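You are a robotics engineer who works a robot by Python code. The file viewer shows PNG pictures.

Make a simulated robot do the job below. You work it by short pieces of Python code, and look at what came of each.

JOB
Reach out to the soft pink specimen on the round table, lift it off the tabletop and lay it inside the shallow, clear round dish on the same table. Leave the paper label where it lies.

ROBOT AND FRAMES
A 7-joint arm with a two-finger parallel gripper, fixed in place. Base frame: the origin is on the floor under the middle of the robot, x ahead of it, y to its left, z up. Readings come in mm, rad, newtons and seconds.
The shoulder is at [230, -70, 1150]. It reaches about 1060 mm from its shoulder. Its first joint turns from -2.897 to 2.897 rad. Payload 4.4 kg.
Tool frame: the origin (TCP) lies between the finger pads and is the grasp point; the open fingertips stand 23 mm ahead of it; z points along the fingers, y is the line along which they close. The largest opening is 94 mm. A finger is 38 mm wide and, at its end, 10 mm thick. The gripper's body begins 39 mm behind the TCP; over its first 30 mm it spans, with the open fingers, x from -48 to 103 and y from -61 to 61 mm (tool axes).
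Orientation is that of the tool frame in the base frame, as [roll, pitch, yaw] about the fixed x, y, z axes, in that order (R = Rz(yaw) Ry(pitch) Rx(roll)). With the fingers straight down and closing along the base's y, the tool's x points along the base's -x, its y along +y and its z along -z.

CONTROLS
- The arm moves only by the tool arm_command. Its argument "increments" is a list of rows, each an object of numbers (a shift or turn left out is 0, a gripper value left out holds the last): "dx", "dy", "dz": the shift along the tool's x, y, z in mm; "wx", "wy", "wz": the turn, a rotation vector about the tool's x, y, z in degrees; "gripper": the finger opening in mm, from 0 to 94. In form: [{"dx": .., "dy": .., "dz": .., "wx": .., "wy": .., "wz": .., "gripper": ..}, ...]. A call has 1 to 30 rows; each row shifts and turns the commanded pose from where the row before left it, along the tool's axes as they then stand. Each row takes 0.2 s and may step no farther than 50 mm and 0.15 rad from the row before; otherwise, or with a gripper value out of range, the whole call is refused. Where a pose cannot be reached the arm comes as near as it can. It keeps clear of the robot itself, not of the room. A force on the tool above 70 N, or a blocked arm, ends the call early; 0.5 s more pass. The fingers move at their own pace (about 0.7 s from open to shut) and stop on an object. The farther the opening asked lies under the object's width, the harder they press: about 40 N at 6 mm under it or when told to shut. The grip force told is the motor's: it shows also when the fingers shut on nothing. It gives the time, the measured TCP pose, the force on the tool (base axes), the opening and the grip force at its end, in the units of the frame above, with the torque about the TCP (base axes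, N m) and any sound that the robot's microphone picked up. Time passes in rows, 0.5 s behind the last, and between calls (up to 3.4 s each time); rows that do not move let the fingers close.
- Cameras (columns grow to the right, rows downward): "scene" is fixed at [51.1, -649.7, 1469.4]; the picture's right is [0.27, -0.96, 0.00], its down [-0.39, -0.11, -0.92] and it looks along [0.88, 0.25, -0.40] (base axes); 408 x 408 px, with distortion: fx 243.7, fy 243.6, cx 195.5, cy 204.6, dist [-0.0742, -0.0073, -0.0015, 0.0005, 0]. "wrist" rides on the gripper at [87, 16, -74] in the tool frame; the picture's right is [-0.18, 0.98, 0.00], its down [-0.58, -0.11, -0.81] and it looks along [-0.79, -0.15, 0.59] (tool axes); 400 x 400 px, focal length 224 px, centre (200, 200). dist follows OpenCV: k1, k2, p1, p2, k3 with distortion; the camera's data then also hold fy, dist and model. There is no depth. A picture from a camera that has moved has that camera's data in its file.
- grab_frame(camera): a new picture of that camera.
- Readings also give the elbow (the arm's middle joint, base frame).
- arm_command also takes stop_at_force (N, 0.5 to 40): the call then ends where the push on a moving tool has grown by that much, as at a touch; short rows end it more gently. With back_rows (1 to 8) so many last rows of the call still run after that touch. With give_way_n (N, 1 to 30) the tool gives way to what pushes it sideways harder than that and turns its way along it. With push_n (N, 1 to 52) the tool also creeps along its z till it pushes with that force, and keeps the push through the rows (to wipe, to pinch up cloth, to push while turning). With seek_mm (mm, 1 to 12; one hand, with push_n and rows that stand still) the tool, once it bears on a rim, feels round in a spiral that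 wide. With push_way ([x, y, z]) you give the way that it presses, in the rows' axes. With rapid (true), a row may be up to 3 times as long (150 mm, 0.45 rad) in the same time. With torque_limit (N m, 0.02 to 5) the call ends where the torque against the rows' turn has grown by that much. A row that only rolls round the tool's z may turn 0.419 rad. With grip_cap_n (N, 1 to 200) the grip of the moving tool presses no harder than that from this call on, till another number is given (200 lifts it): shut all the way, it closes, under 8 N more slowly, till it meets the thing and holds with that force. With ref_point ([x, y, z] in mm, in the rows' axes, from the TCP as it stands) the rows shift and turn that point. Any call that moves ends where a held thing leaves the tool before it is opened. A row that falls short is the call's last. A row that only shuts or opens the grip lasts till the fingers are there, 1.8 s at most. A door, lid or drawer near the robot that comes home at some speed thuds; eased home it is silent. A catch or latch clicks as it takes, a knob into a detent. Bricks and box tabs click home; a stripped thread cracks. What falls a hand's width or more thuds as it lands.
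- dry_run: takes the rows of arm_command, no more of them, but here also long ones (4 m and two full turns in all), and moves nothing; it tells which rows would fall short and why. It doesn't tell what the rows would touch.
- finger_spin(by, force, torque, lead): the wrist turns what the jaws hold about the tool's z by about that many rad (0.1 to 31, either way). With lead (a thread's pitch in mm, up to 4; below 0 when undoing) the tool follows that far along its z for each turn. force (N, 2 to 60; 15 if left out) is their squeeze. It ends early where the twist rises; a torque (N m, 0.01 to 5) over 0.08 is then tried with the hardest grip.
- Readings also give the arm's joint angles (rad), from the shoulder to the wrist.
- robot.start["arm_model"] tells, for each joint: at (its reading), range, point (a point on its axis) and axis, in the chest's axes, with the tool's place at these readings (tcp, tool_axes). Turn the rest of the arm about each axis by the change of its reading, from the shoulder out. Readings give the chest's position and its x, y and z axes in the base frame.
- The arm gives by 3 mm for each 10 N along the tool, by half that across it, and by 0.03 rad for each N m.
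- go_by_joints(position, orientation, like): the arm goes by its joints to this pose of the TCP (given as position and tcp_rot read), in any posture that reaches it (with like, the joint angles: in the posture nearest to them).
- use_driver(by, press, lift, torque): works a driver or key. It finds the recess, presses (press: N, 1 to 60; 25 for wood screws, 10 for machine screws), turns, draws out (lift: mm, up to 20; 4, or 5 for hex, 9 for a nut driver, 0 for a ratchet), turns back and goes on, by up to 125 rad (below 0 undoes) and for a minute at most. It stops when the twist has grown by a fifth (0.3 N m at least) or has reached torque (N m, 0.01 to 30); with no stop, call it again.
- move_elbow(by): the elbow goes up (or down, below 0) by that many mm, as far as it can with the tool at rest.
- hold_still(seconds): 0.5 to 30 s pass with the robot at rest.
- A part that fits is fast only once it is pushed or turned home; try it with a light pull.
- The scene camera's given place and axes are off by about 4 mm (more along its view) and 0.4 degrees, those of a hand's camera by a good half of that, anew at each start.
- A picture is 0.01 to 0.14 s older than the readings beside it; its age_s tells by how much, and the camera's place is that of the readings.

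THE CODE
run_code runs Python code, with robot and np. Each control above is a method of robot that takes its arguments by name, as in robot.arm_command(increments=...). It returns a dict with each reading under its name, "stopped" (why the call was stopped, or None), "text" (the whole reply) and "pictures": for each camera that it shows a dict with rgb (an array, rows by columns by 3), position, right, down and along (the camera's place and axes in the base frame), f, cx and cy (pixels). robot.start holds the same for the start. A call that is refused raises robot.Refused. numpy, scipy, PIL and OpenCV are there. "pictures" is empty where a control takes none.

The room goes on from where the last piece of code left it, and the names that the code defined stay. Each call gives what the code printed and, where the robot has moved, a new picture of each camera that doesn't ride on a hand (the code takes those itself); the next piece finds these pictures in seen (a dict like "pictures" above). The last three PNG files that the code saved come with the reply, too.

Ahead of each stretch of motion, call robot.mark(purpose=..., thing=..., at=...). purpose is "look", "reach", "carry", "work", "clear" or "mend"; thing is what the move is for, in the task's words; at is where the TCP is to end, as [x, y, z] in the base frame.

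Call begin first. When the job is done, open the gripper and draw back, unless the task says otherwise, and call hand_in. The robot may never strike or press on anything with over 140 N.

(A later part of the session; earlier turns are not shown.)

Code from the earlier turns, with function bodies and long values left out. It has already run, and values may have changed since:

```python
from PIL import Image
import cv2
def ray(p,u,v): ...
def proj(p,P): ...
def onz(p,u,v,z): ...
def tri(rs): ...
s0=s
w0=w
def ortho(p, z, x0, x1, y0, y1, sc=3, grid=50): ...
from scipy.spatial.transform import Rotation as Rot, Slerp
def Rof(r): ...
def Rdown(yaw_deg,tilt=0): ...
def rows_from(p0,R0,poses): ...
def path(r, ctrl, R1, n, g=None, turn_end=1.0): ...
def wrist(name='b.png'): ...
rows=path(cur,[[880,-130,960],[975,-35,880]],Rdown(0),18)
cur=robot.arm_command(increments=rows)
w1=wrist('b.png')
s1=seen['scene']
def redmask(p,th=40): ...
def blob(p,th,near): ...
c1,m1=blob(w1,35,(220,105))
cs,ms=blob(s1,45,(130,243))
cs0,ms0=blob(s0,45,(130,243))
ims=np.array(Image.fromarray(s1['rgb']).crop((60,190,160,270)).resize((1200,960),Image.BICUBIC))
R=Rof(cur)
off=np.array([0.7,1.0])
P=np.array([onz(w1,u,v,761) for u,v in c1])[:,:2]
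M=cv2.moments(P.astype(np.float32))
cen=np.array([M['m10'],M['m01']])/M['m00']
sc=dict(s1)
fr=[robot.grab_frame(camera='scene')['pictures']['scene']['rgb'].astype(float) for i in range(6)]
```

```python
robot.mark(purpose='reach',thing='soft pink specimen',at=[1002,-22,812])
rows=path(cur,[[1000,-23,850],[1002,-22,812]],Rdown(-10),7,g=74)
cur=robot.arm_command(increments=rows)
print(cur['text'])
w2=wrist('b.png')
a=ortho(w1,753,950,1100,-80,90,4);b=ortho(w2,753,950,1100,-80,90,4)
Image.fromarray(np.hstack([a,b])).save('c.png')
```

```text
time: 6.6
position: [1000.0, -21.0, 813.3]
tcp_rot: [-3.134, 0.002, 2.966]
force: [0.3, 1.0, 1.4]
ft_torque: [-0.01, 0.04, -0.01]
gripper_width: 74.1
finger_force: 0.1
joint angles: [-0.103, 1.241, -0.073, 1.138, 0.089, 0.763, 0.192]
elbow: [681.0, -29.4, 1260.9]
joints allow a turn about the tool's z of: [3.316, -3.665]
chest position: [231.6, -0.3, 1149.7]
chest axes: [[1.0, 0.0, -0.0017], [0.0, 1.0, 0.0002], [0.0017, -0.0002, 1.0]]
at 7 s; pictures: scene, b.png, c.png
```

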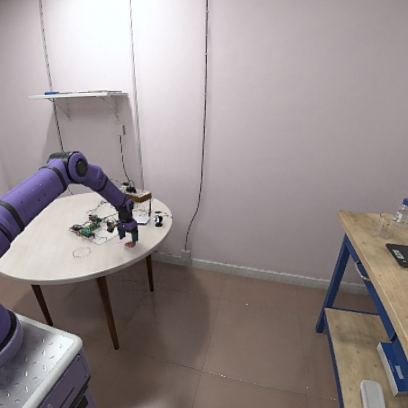

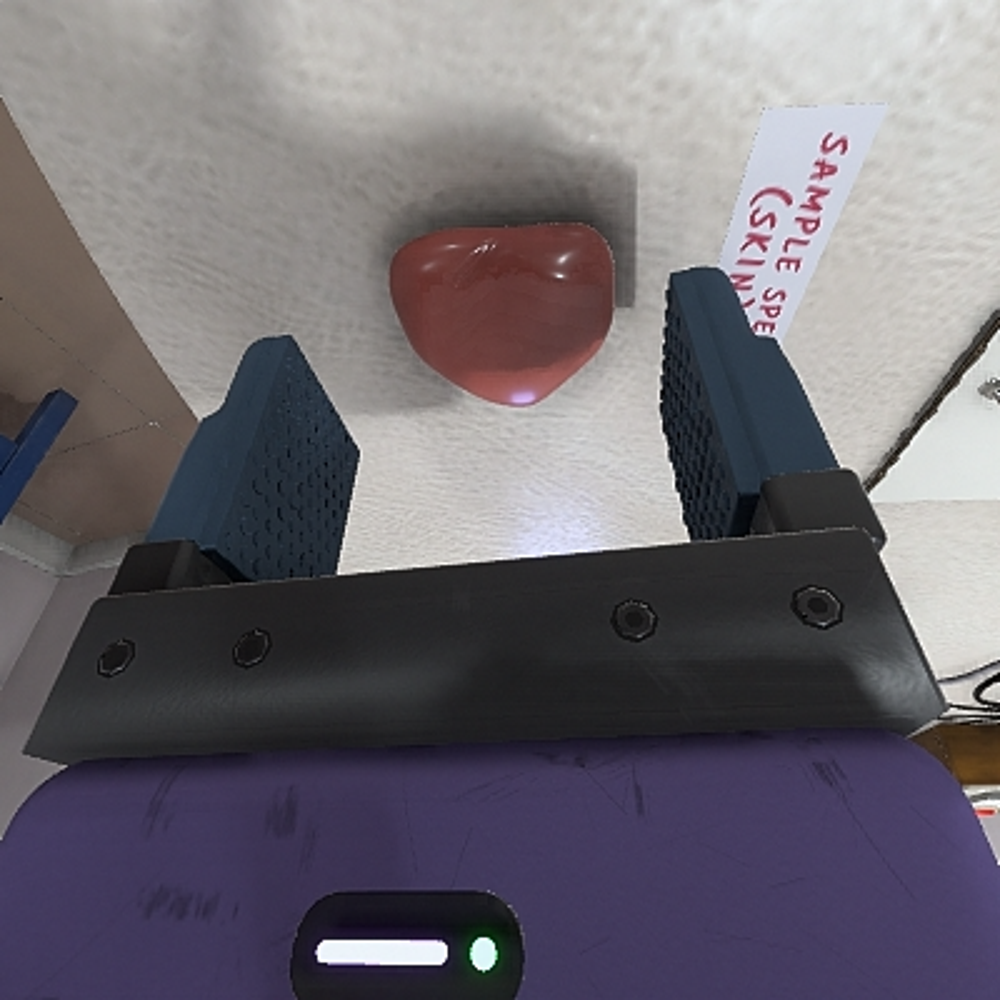

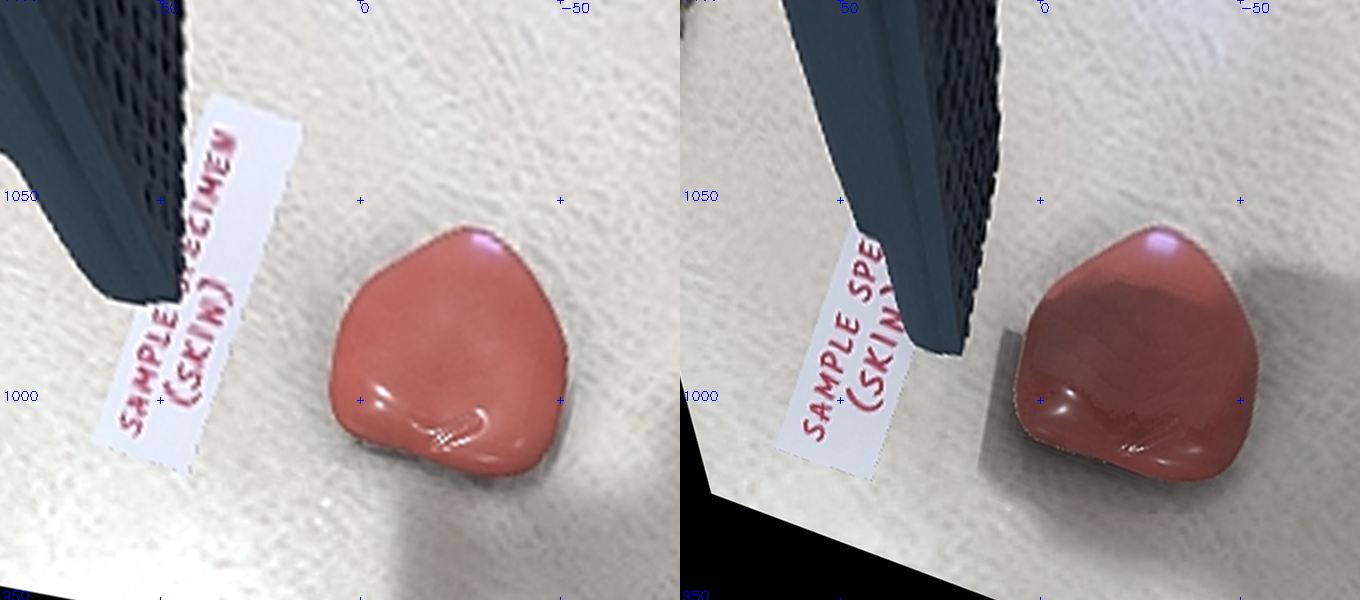

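```python
print(w1['position'],w2['position'])
def hp(o):
    g=o.astype(np.float32).mean(2); return cv2.GaussianBlur(g,(0,0),2)-cv2.GaussianBlur(g,(0,0),10)
regs={'label':(980,1020,40,70),'edge':(975,1015,-130,-100),'tex1':(955,985,-90,-60),'tex2':(1060,1120,-70,-10),'board':(1000,1045,105,135),'tex3':(955,980,20,80)}
for z in (744,748,752,756,760):
    out=[]
    for k,(x0,x1,y0,y1) in regs.items():
        a=hp(ortho(w1,z,x0,x1,y0,y1,4,0)); b=hp(ortho(w2,z,x0-6,x1+6,y0-6,y1+6,4,0))
        r=cv2.matchTemplate(b,a,cv2.TM_CCOEFF_NORMED); i,j=np.unravel_index(r.argmax(),r.shape)
        out.append(f"{k}:({(24-i)/4},{(24-j)/4},{r.max():.2f})")
    print(z,*out)
R=Rof(cur); img=np.array(Image.fromarray(w2['rgb']).crop((50,70,350,250)).resize((1500,900),Image.BICUBIC))
for sx in (19,-19):
  for sy in (37,-37,47,-47):
    u,v=proj(w2,np.array(cur['position'])+R.apply([sx,sy,23]))[0]
    cv2.circle(img,(int((u-50)*5),int((v-70)*5)),3,(255,255,0),-1)
Image.fromarray(img).save('a.png')
c2,m2=blob(w2,22,(200,125))
print(tri([ray(w1,*m1),ray(w2,*m2)]))
for z in (756,760,764):
  for p,c in ((w1,c1),(w2,c2)):
    P=np.array([onz(p,u+.5,v+.5,z) for u,v in c])
    T=R.inv().apply(P-cur['position']); print(z,T.min(0).round(1),T.max(0).round(1))
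Image.fromarray(np.hstack([ortho(w1,752,940,1130,-160,150,2.4),ortho(w2,752,940,1130,-160,150,2.4)])).save('c.png')
```

```text
[889.7 -19.1 956.1] [918.6   8.7 887. ]
744 label:(-1.0,-1.0,0.94) edge:(-1.5,-5.0,0.18) tex1:(-1.25,-3.5,0.84) tex2:(0.5,-2.5,0.81) board:(-6.0,6.0,-0.00) tex3:(-3.0,-0.75,0.11)
748 label:(-1.25,-0.75,0.94) edge:(-1.25,-2.75,0.19) tex1:(-1.25,-2.0,0.86) tex2:(-0.25,-1.25,0.85) board:(6.0,-6.0,0.02) tex3:(-5.25,-4.75,0.10)
752 label:(-1.5,-0.75,0.94) edge:(-1.0,-0.5,0.22) tex1:(-1.25,-0.75,0.85) tex2:(-1.5,-0.25,0.83) board:(5.0,-6.0,0.11) tex3:(-2.0,-0.5,0.09)
756 label:(-1.75,-0.5,0.94) edge:(-0.75,1.75,0.26) tex1:(-1.0,0.75,0.86) tex2:(-2.5,0.75,0.79) board:(6.0,-4.75,0.12) tex3:(-1.75,-0.5,0.10)
760 label:(-2.0,-0.5,0.84) edge:(-0.75,3.75,0.30) tex1:(-1.0,2.25,0.84) tex2:(-3.75,1.75,0.70) board:(6.0,3.5,0.02) tex3:(-1.5,-0.25,0.14)
(array([1004.32265764,  -22.79648644,  756.19834069]), [np.float64(0.9569932739781672), np.float64(0.956993273977821)])
756 [-41.4 -28.   57.1] [17.4 29.8 57.5]
756 [-41.3 -30.1  57.1] [19.2 28.  57.6]
760 [-38.4 -27.8  53.1] [19.2 28.9 53.5]
760 [-37.4 -28.8  53.1] [21.2 27.6 53.5]
764 [-35.4 -27.6  49.1] [21.1 27.9 49.5]
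764 [-33.6 -27.4  49.1] [23.2 27.2 49.5]
at 7 s; pictures: a.png, c.png
```

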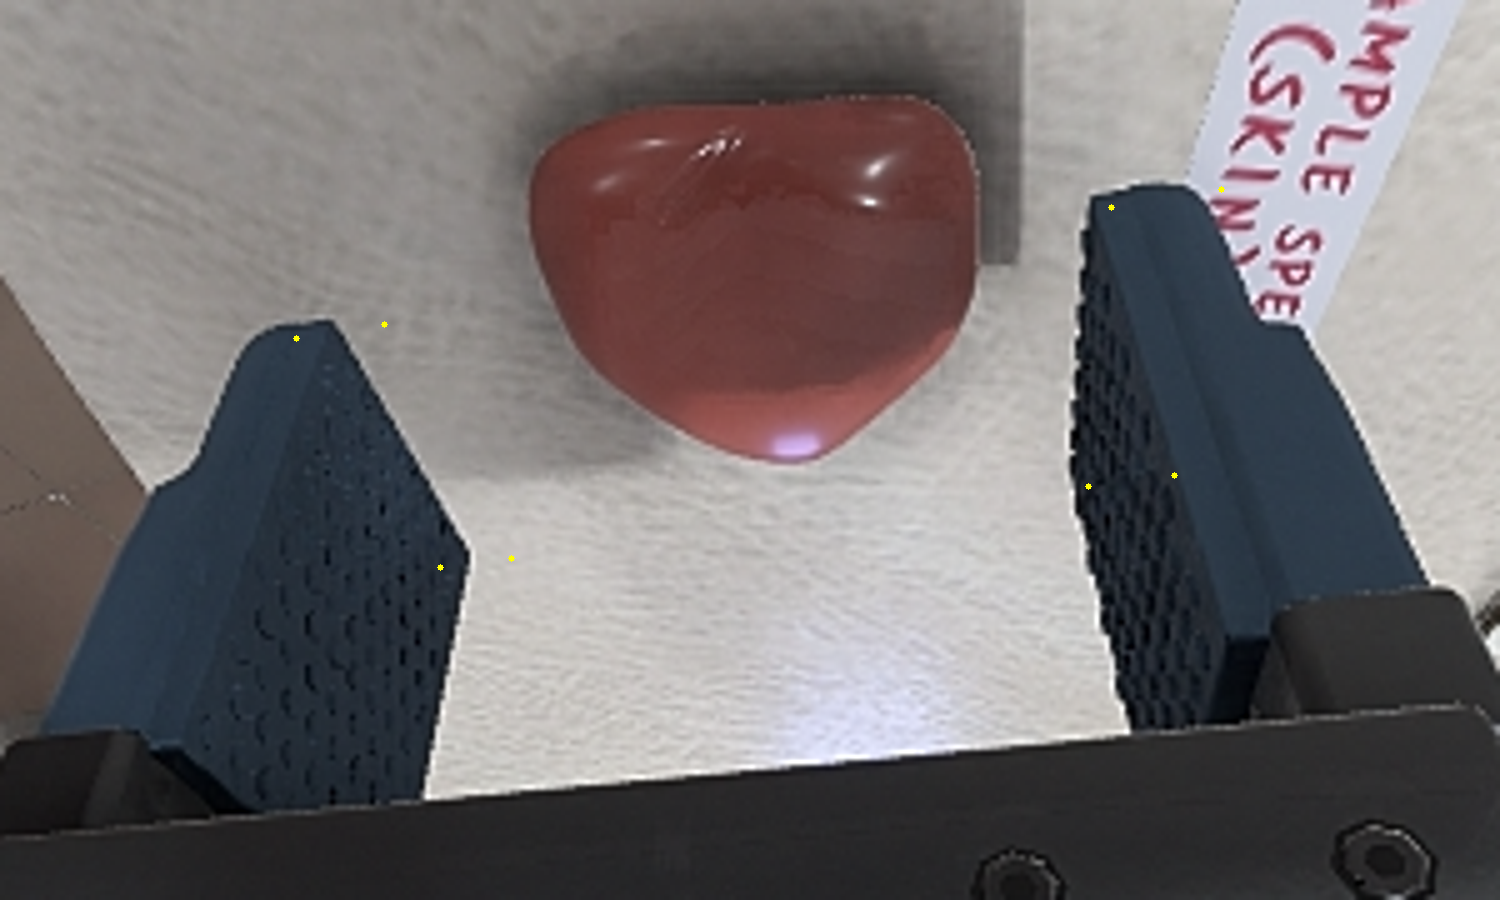

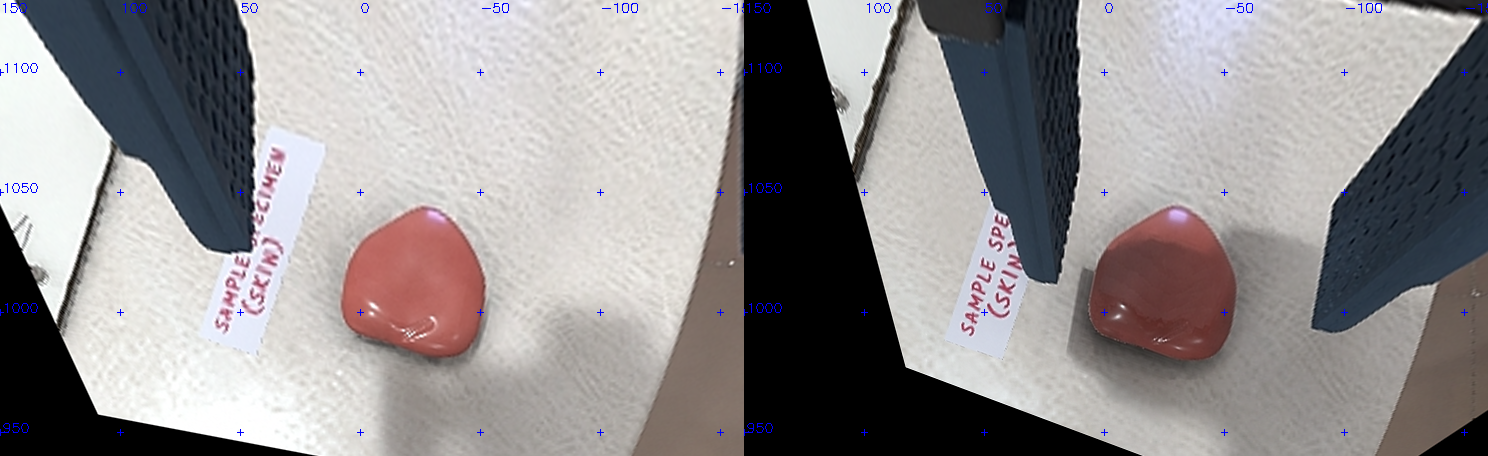

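```python
def crop(p,x0,y0,x1,y1,k,gam=0.6):
    a=np.array(Image.fromarray(p['rgb']).crop((x0,y0,x1,y1)).resize(((x1-x0)*k,(y1-y0)*k),Image.BICUBIC))
    return (255*(a/255.)**gam).astype(np.uint8)
Image.fromarray(np.hstack([crop(w1,70,120,140,210,10),crop(w1,265,90,335,180,10)])).save('a.png')
Image.fromarray(np.hstack([crop(w2,85,120,155,210,10),crop(w2,245,90,315,180,10)])).save('b.png')
print(R.inv().apply(w2['position']-cur['position']))
```

```text
[ 85.18910004  14.4621024  -73.98246298]
at 7 s; pictures: a.png, b.png
```

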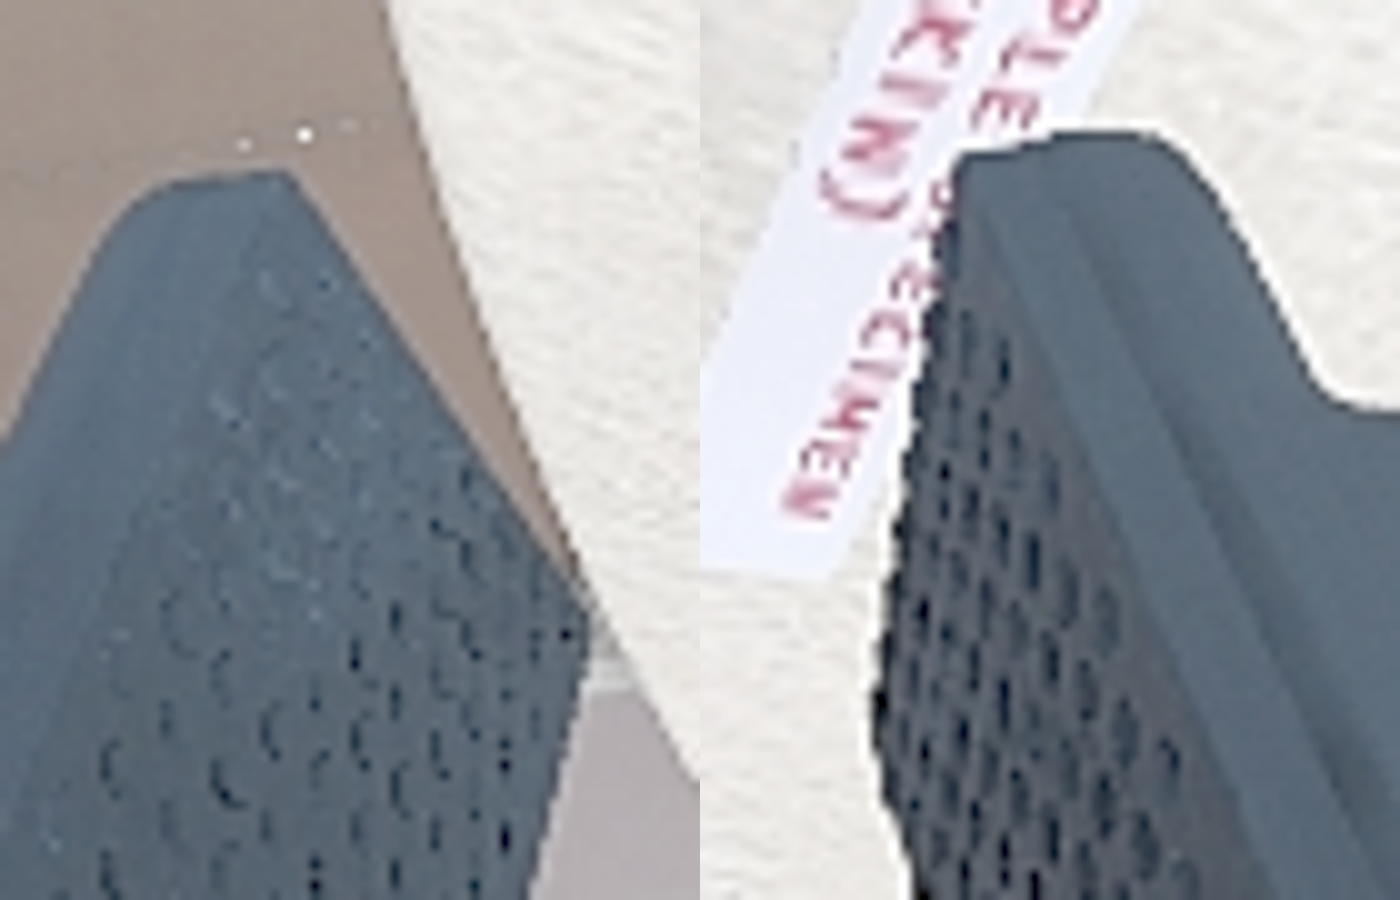

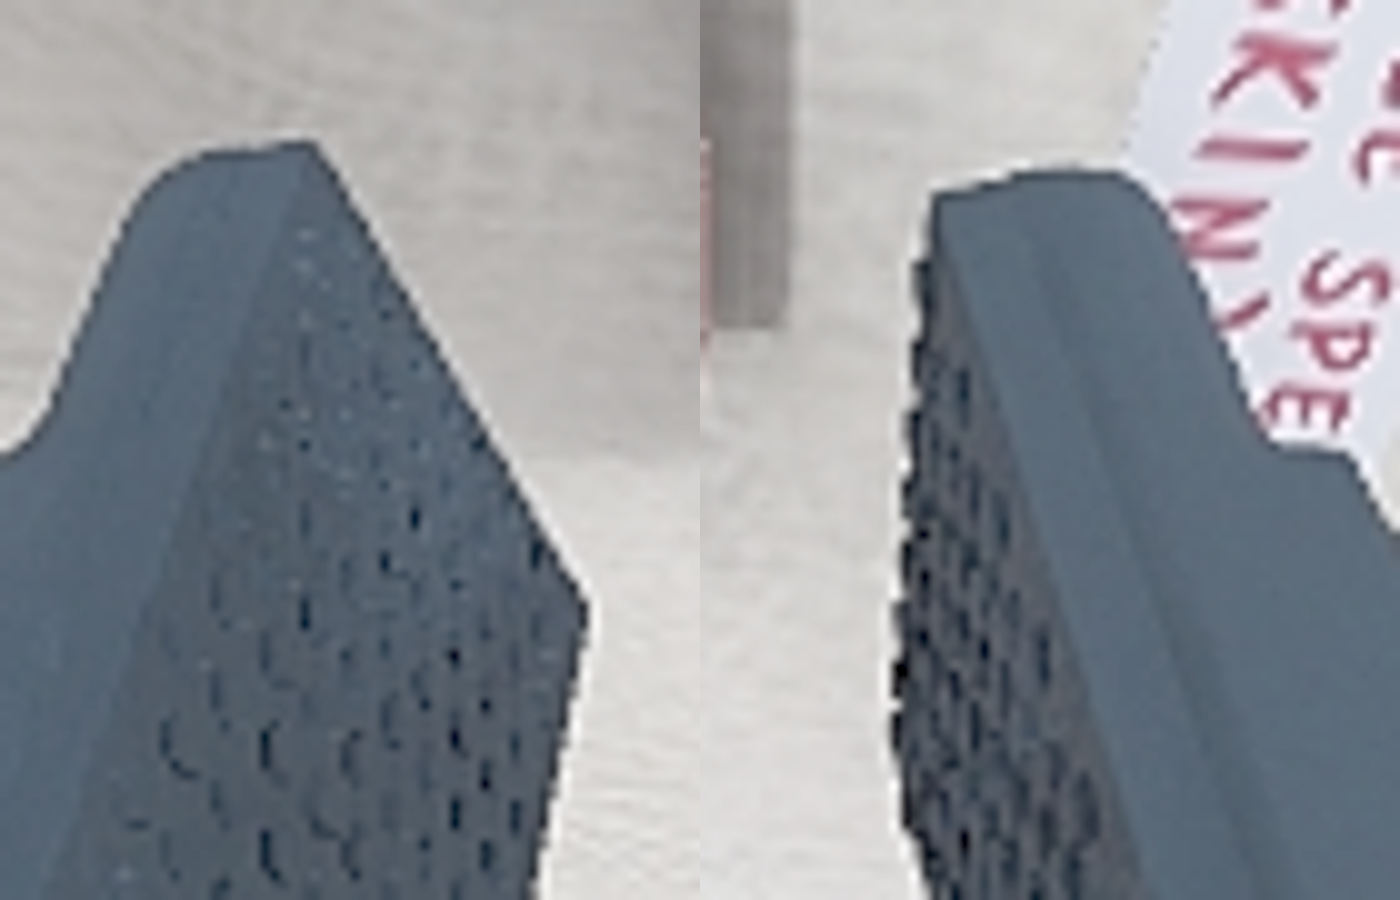

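```python
R0=Rof(robot.start)
camT=dict(position=np.array([87.,16,-74]),right=R0.inv().apply(w0['right']),down=R0.inv().apply(w0['down']),along=R0.inv().apply(w0['along']),f=224,cx=200,cy=200)
print(camT, R0.inv().apply(w0['position']-robot.start['position']))
def corner(obs):
    rs=[]
    for (u,v,y) in obs:
        o,d=ray(camT,u,v); rs.append((o-np.array([0,y,0]),d))
    return tri(rs)
print(corner([(98.5,137,-47.5),(290.8,105.5,47.5),(116.3,134,-37.5),(268.2,109.5,37.5)]))
print(corner([(129.6,182,-47.5),(282.6,164,47.5),(144.2,180.5,-37.5),(264.8,166,37.5)]))
def toolpose(p):
    A=np.stack([p['right'],p['down'],p['along']],1);B=np.stack([camT['right'],camT['down'],camT['along']],1)
    Q=Rot.from_matrix(A@B.T); return p['position']-Q.apply(camT['position']),Q
for p in (w1,w2):
    q,Q=toolpose(p); print(q,Q.as_euler('xyz'))
g=robot.grab_frame(camera='wrist'); print(g.keys(), g['pictures']['wrist']['position'])
for z in (52,55,58):
    T=np.array([onz(camT,u+.5,v+.5,z) for u,v in c2]); print(z,T.min(0).round(1),T.max(0).round(1))
```

```text
{'position': array([ 87.,  16., -74.]), 'right': array([-1.84116139e-01,  9.82909427e-01,  6.97200680e-04]), 'down': array([-0.58125367, -0.10827034, -0.80643758]), 'along': array([-0.79267243, -0.14887284,  0.59127949]), 'f': 224, 'cx': 200, 'cy': 200} [ 86.95957496  15.86802567 -75.00105388]
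(array([24.0157558 , -1.58662255, 20.31781549]), [np.float64(0.05267889618369531), np.float64(0.02846965399151114), np.float64(0.08527725885882509), np.float64(0.11815836882266569)])
(array([-12.73519954,  -1.41736429,  20.37848487]), [np.float64(0.49728146268191525), np.float64(0.45669362687545434), np.float64(0.2613055900072855), np.float64(0.30302690960614287)])
[976.59777039 -35.02449452 881.96372025] [ 3.13922640e+00 -1.13419015e-03  3.14044612e+00]
[1001.48575401  -22.74683811  813.22976104] [-3.13384842e+00  1.19061233e-03  2.96701905e+00]
dict_keys(['stopped', 'text', 'taken', 'pictures']) [918.6   8.7 887. ]
52 [-34.5 -26.8  52. ] [23.6 29.  52. ]
55 [-37.4 -27.8  55. ] [22.1 29.3 55. ]
58 [-40.3 -28.9  58. ] [20.5 29.6 58. ]
at 7 s; pictures: none, as the robot has not moved
```

```python
q,Q=toolpose(w2)
tgt=q+Q.apply([-8,2.3,37.5])
robot.mark(purpose='reach',thing='soft pink specimen',at=[float(v) for v in tgt])
rows=[dict(dx=-3,dy=0.9,dz=7),dict(dx=-3,dy=0.9,dz=9),dict(dx=-2,dy=0.5,dz=9),dict(dz=5),dict(dz=3.5),dict(dz=2.5),dict(dz=1.5)]
cur=robot.arm_command(increments=rows,stop_at_force=4)
print(cur['text'])
w3=wrist('b.png'); print(toolpose(w3)[0])
Image.fromarray(crop(w3,70,90,330,240,5,0.7)).save('a.png')
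```

```text
time: 8.7
position: [1009.0, -19.1, 775.3]
tcp_rot: [-3.134, 0.002, 2.966]
force: [0.3, -0.2, 0.8]
ft_torque: [0.0, 0.0, -0.03]
gripper_width: 74.1
finger_force: 0.0
joint angles: [-0.101, 1.323, -0.072, 1.058, 0.089, 0.763, 0.195]
elbow: [688.6, -27.9, 1226.5]
joints allow a turn about the tool's z of: [3.316, -3.665]
chest position: [231.6, -0.3, 1149.7]
chest axes: [[1.0, 0.0, -0.0018], [0.0, 1.0, 0.0001], [0.0018, -0.0001, 1.0]]
[1008.59570784  -20.41123172  775.48327839]
at 9 s; pictures: scene, b.png, a.png
```

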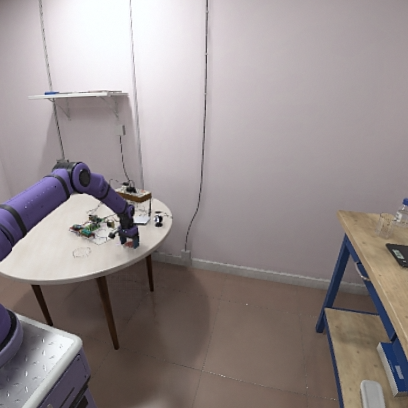

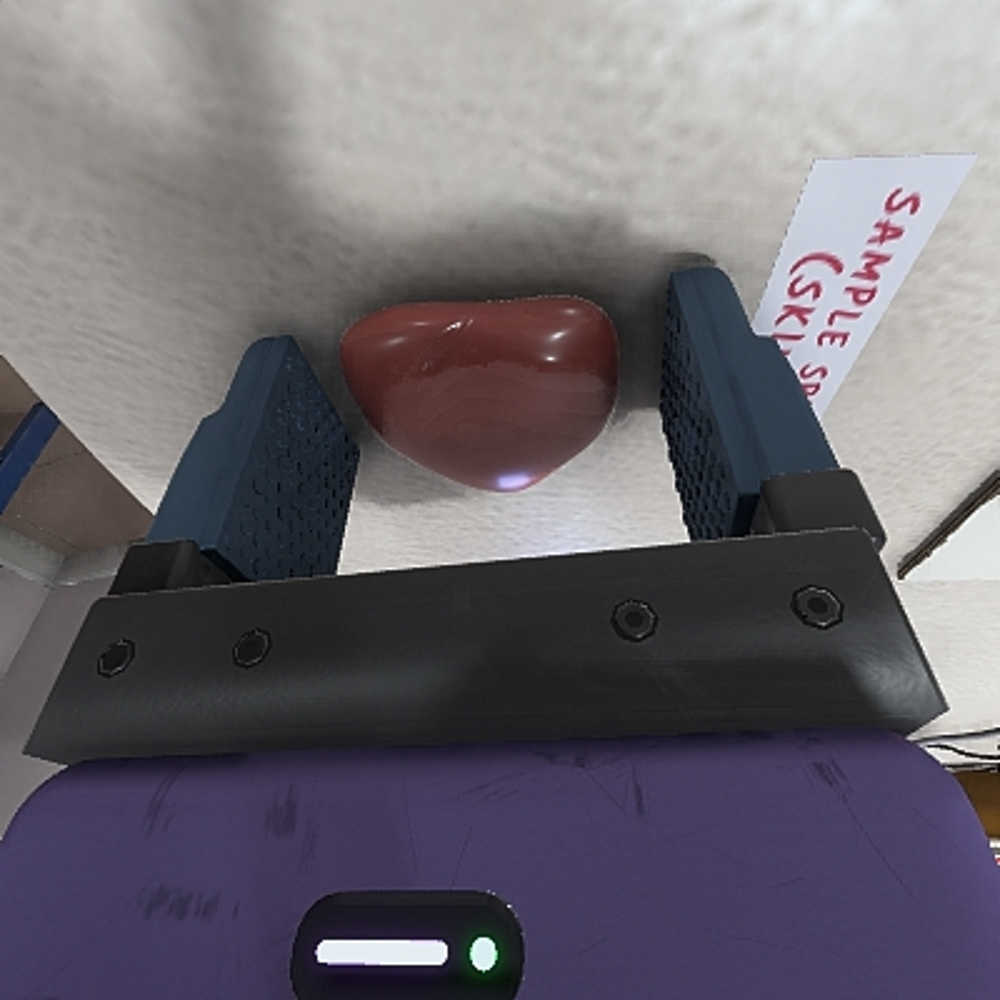

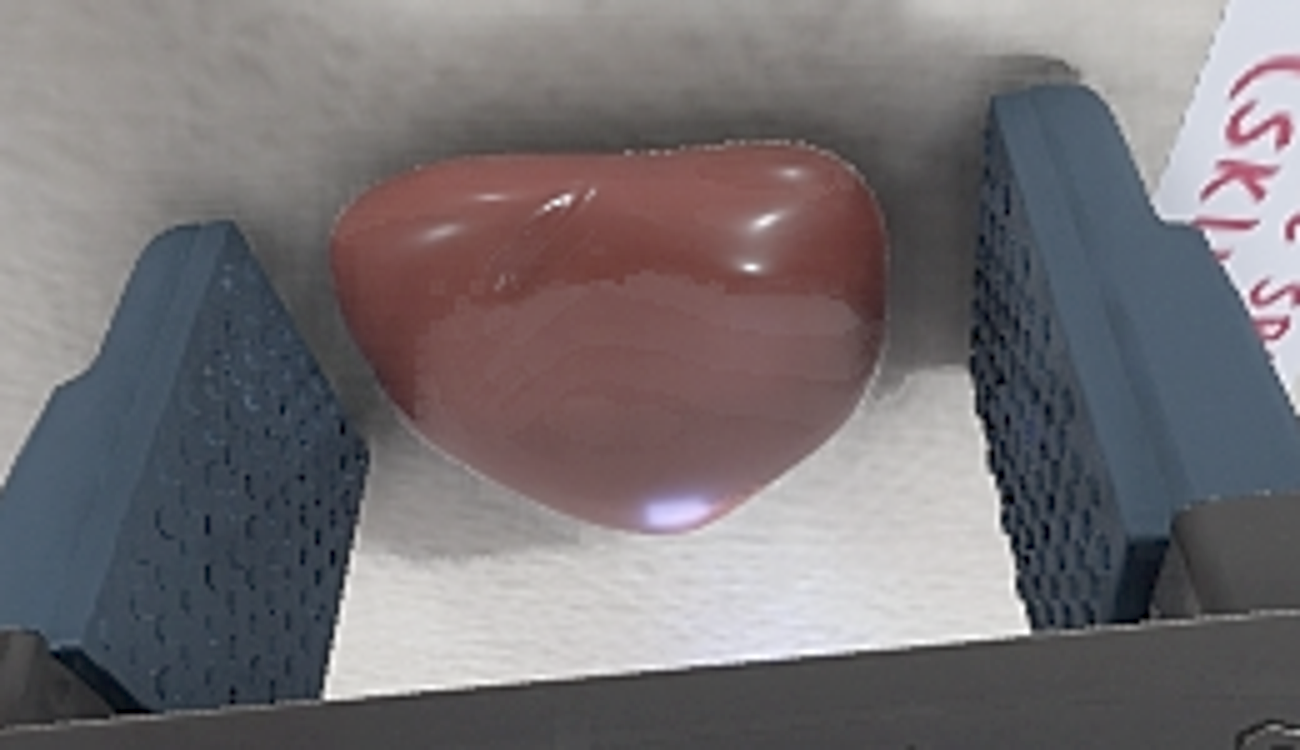

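```python
for a,b,c in (((737,146),(764,107),(814,158)),((806,154),(888,103),(977,153))):
    print(tri([ray(w1,*np.array(a)/2.5),ray(w2,*np.array(b)/2.5),ray(w3,*np.array(c)/2.5)]), tri([ray(w2,*np.array(b)/2.5),ray(w3,*np.array(c)/2.5)])[0])
c3,m3=blob(w3,12,(195,155))
img=np.full((500,1500,3),255,np.uint8)
for i,z in enumerate((753,757,761)):
    for p,c,col in ((w1,c1,(255,0,0)),(w2,c2,(0,160,0)),(w3,c3,(0,0,255))):
        P=np.array([onz(p,u+.5,v+.5,z) for u,v in c])
        pts=np.stack([250+500*i-(P[:,1]+22)*6,250-(P[:,0]-1008)*6],1).astype(np.int32)
        cv2.polylines(img,[pts],True,col,1)
Image.fromarray(img).save('a.png')
```

```text
(array([984.13356165,  44.86707401, 746.25717219]), [np.float64(1.1746652741310597), np.float64(1.0066916978994123), np.float64(0.3377376436726501)]) [979.50662736  42.41569722 754.05518682]
(array([988.75498312,  66.61946742, 752.47979127]), [np.float64(0.6714286603920765), np.float64(0.3076971986596419), np.float64(0.44168004393969856)]) [987.39031122  65.85612395 754.28129278]
at 9 s; pictures: a.png
```

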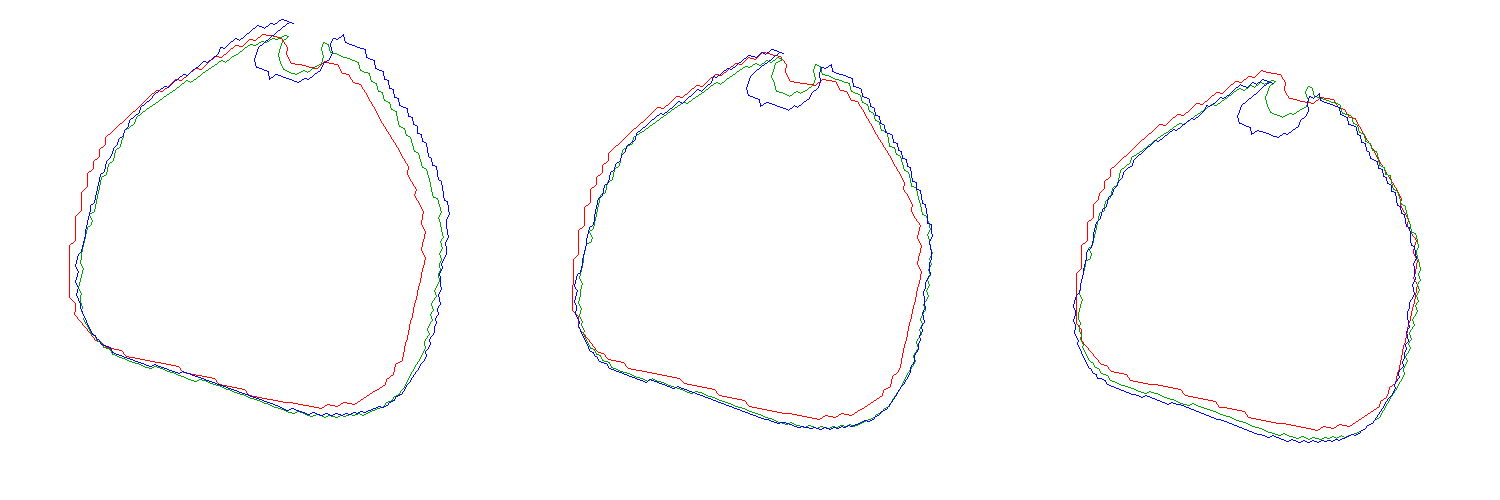

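```python
cur=robot.arm_command(increments=[dict(gripper=0)],grip_cap_n=5)
print(cur['text'])
w4=wrist('b.png')
Image.fromarray(crop(w4,70,90,330,240,5,0.7)).save('a.png')
```

```text
time: 10.6
position: [1009.2, -19.3, 775.4]
tcp_rot: [-3.136, -0.001, 2.965]
force: [-0.2, 0.3, 1.0]
mean force: [0.06, -0.04, 0.22]
ft_torque: [-0.06, -0.03, -0.06]
gripper_width: 51.2
finger_force: 3.8
joint angles: [-0.101, 1.323, -0.07, 1.056, 0.091, 0.763, 0.194]
elbow: [691.1, -28.3, 1224.2]
joints allow a turn about the tool's z of: [3.316, -3.665]
chest position: [231.6, -0.3, 1149.7]
chest axes: [[1.0, 0.0, -0.0017], [0.0, 1.0, 0.0001], [0.0017, -0.0001, 1.0]]
at 11 s; pictures: scene, b.png, a.png
```

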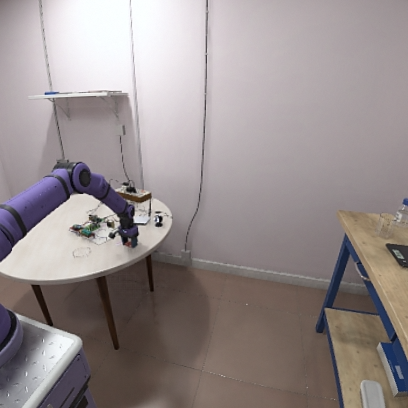

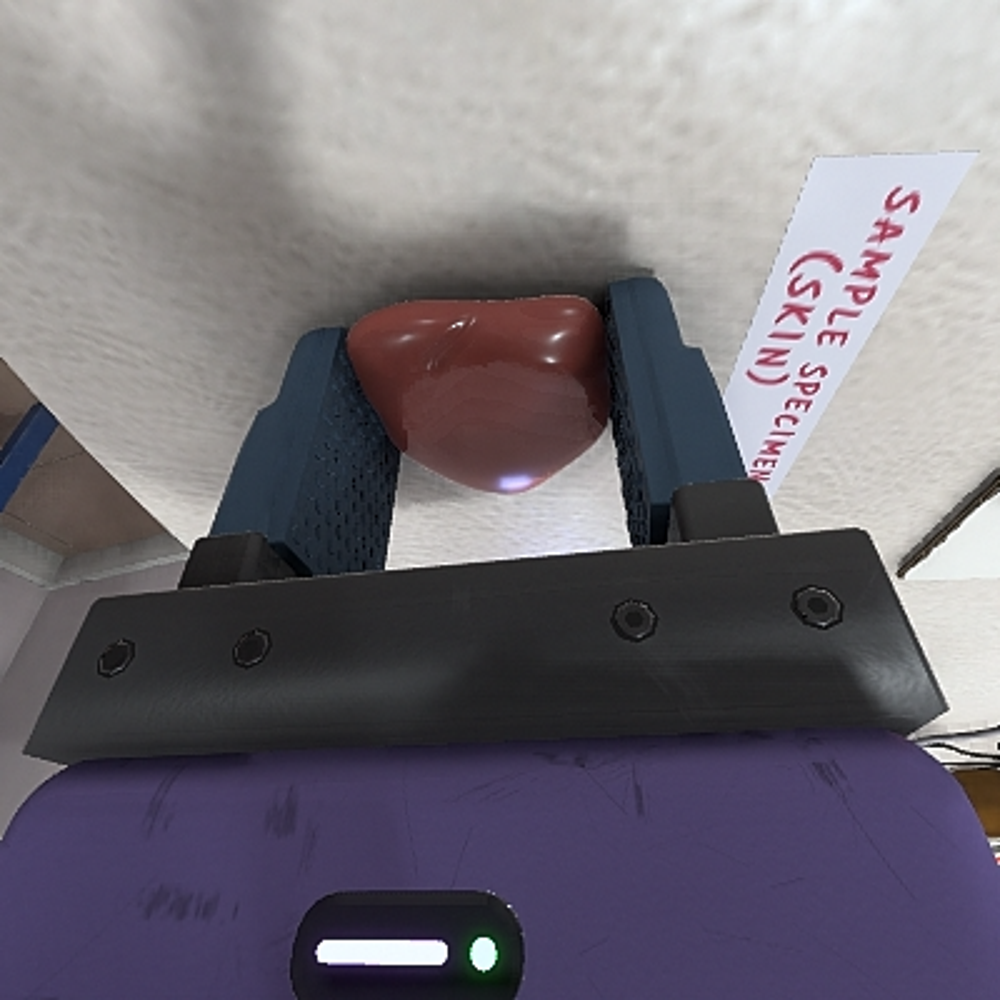

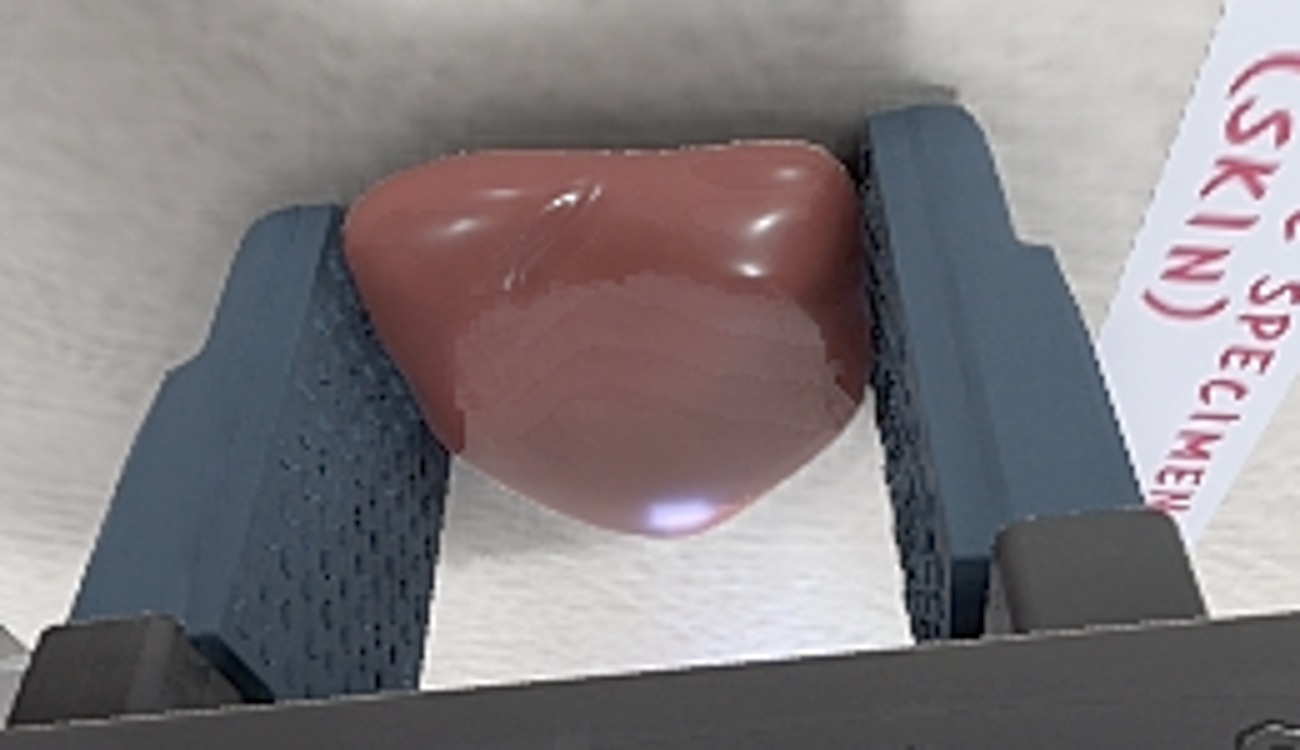

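```python
robot.mark(purpose='carry',thing='soft pink specimen',at=[1005,-14,808])
rows=path(cur,[[1009.2,-19.3,795],[1005,-14,808]],Rdown(-10),5)
cur=robot.arm_command(increments=rows)
print(cur['text'])
w5=wrist('b.png')
Image.fromarray(crop(w5,70,90,330,240,5,0.7)).save('a.png')
```

```text
time: 12.4
position: [1004.1, -14.6, 807.3]
tcp_rot: [-3.139, 0.005, 2.967]
force: [0.4, -0.5, -0.5]
ft_torque: [0.01, 0.02, 0.0]
gripper_width: 43.6
finger_force: 5.6
joint angles: [-0.106, 1.257, -0.068, 1.117, 0.091, 0.764, 0.195]
elbow: [684.9, -22.9, 1252.6]
joints allow a turn about the tool's z of: [3.316, -3.665]
chest position: [231.6, -0.2, 1149.7]
chest axes: [[1.0, 0.0, -0.0017], [0.0, 1.0, 0.0001], [0.0017, -0.0001, 1.0]]
at 12 s; pictures: scene, b.png, a.png
```

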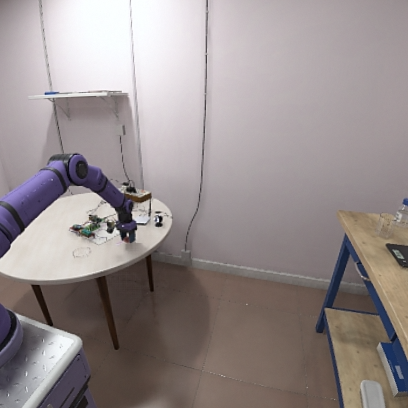

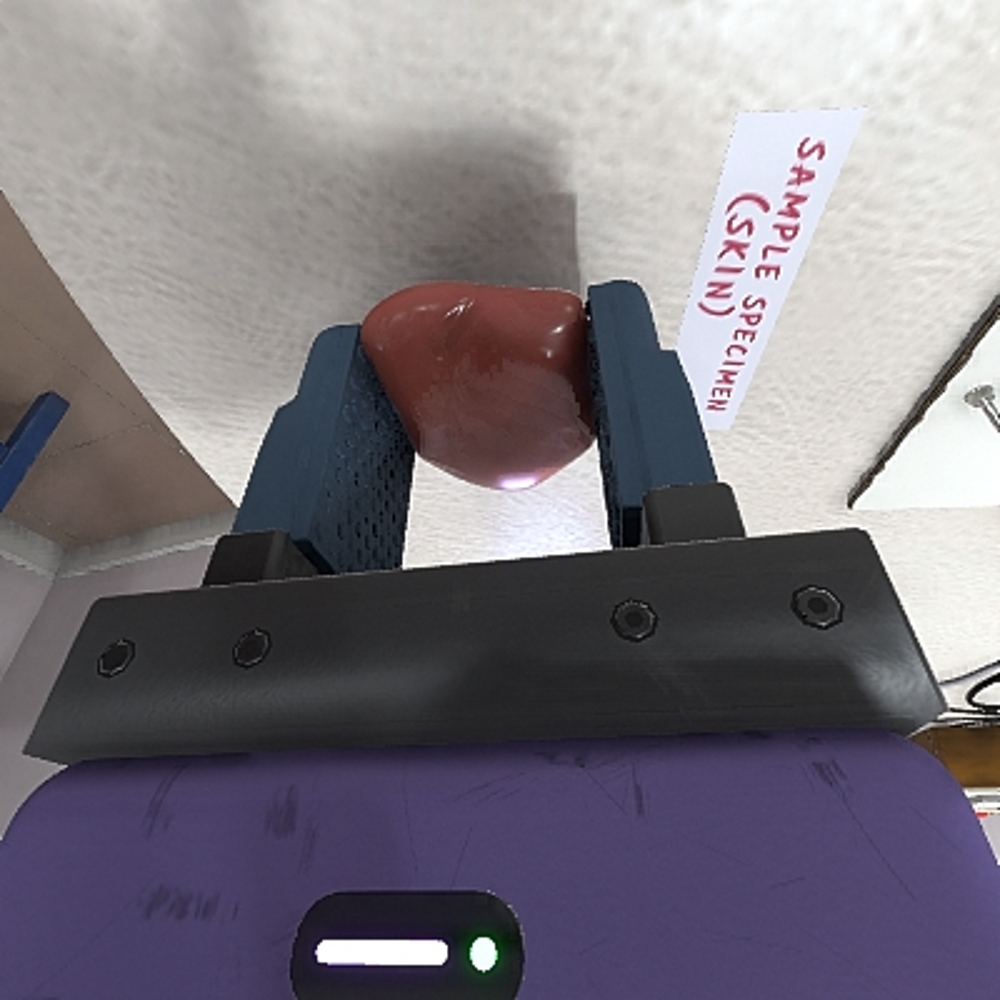

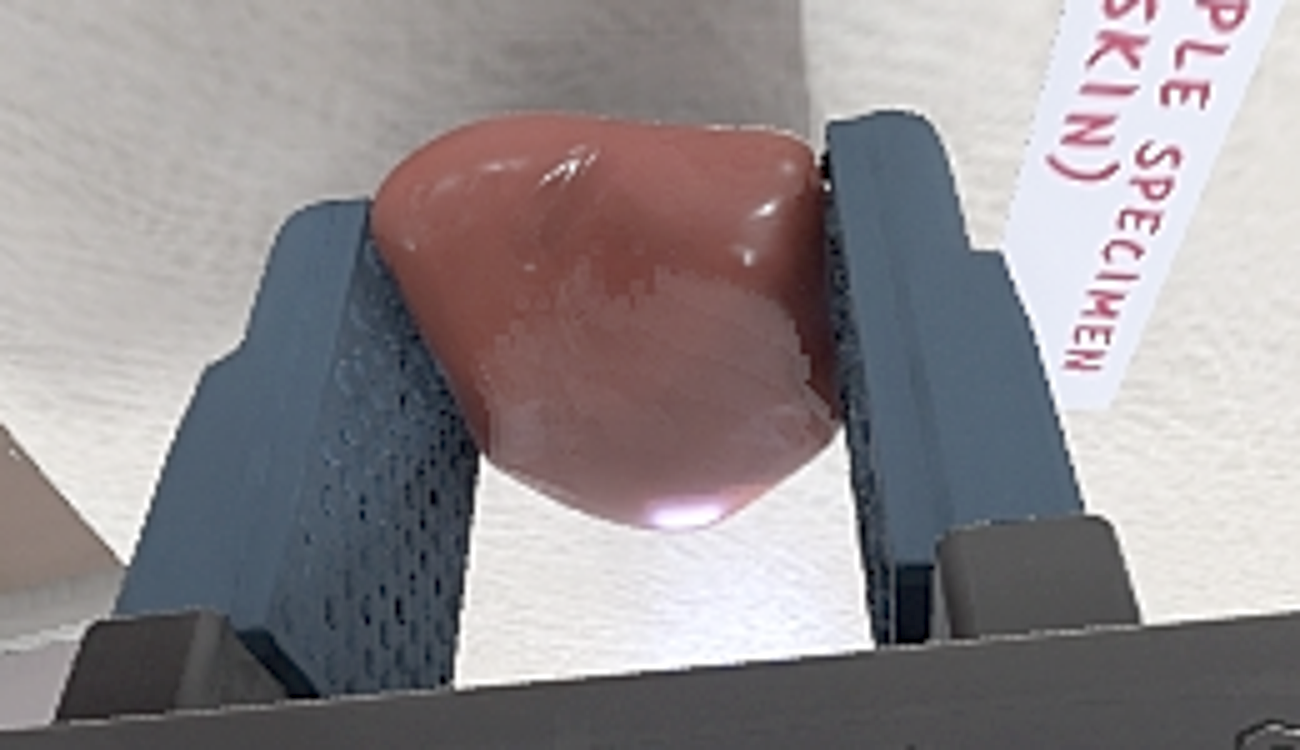

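```python
robot.mark(purpose='carry',thing='soft pink specimen',at=[860,174,836])
rows=path(cur,[[975,25,850],[890,135,850],[860,174,836]],Rdown(-10),13,g=40.5)
cur=robot.arm_command(increments=rows)
print(cur['text'])
w6=wrist('b.png'); print(toolpose(w6)[0])
Image.fromarray(ortho(w6,753,790,950,100,260,6,25)).save('c.png')
Image.fromarray(crop(seen['scene'],50,200,140,270,12,1)).save('a.png')
```

```text
time: 15.2
position: [860.8, 173.9, 835.1]
tcp_rot: [3.138, 0.001, 2.967]
force: [-0.6, -0.5, -0.7]
ft_torque: [0.02, -0.02, -0.03]
gripper_width: 43.0
finger_force: 3.1
joint angles: [-0.421, 1.047, -0.077, 1.553, 0.136, 0.541, 0.442]
elbow: [618.1, 99.2, 1349.5]
joints allow a turn about the tool's z of: [3.142, -4.363]
chest position: [231.4, 0.2, 1149.7]
chest axes: [[1.0, -0.0001, -0.0016], [0.0001, 1.0, -0.0003], [0.0016, 0.0003, 1.0]]
[861.57035645 172.51766388 836.47960063]
at 15 s; pictures: scene, b.png, c.png, a.png
```

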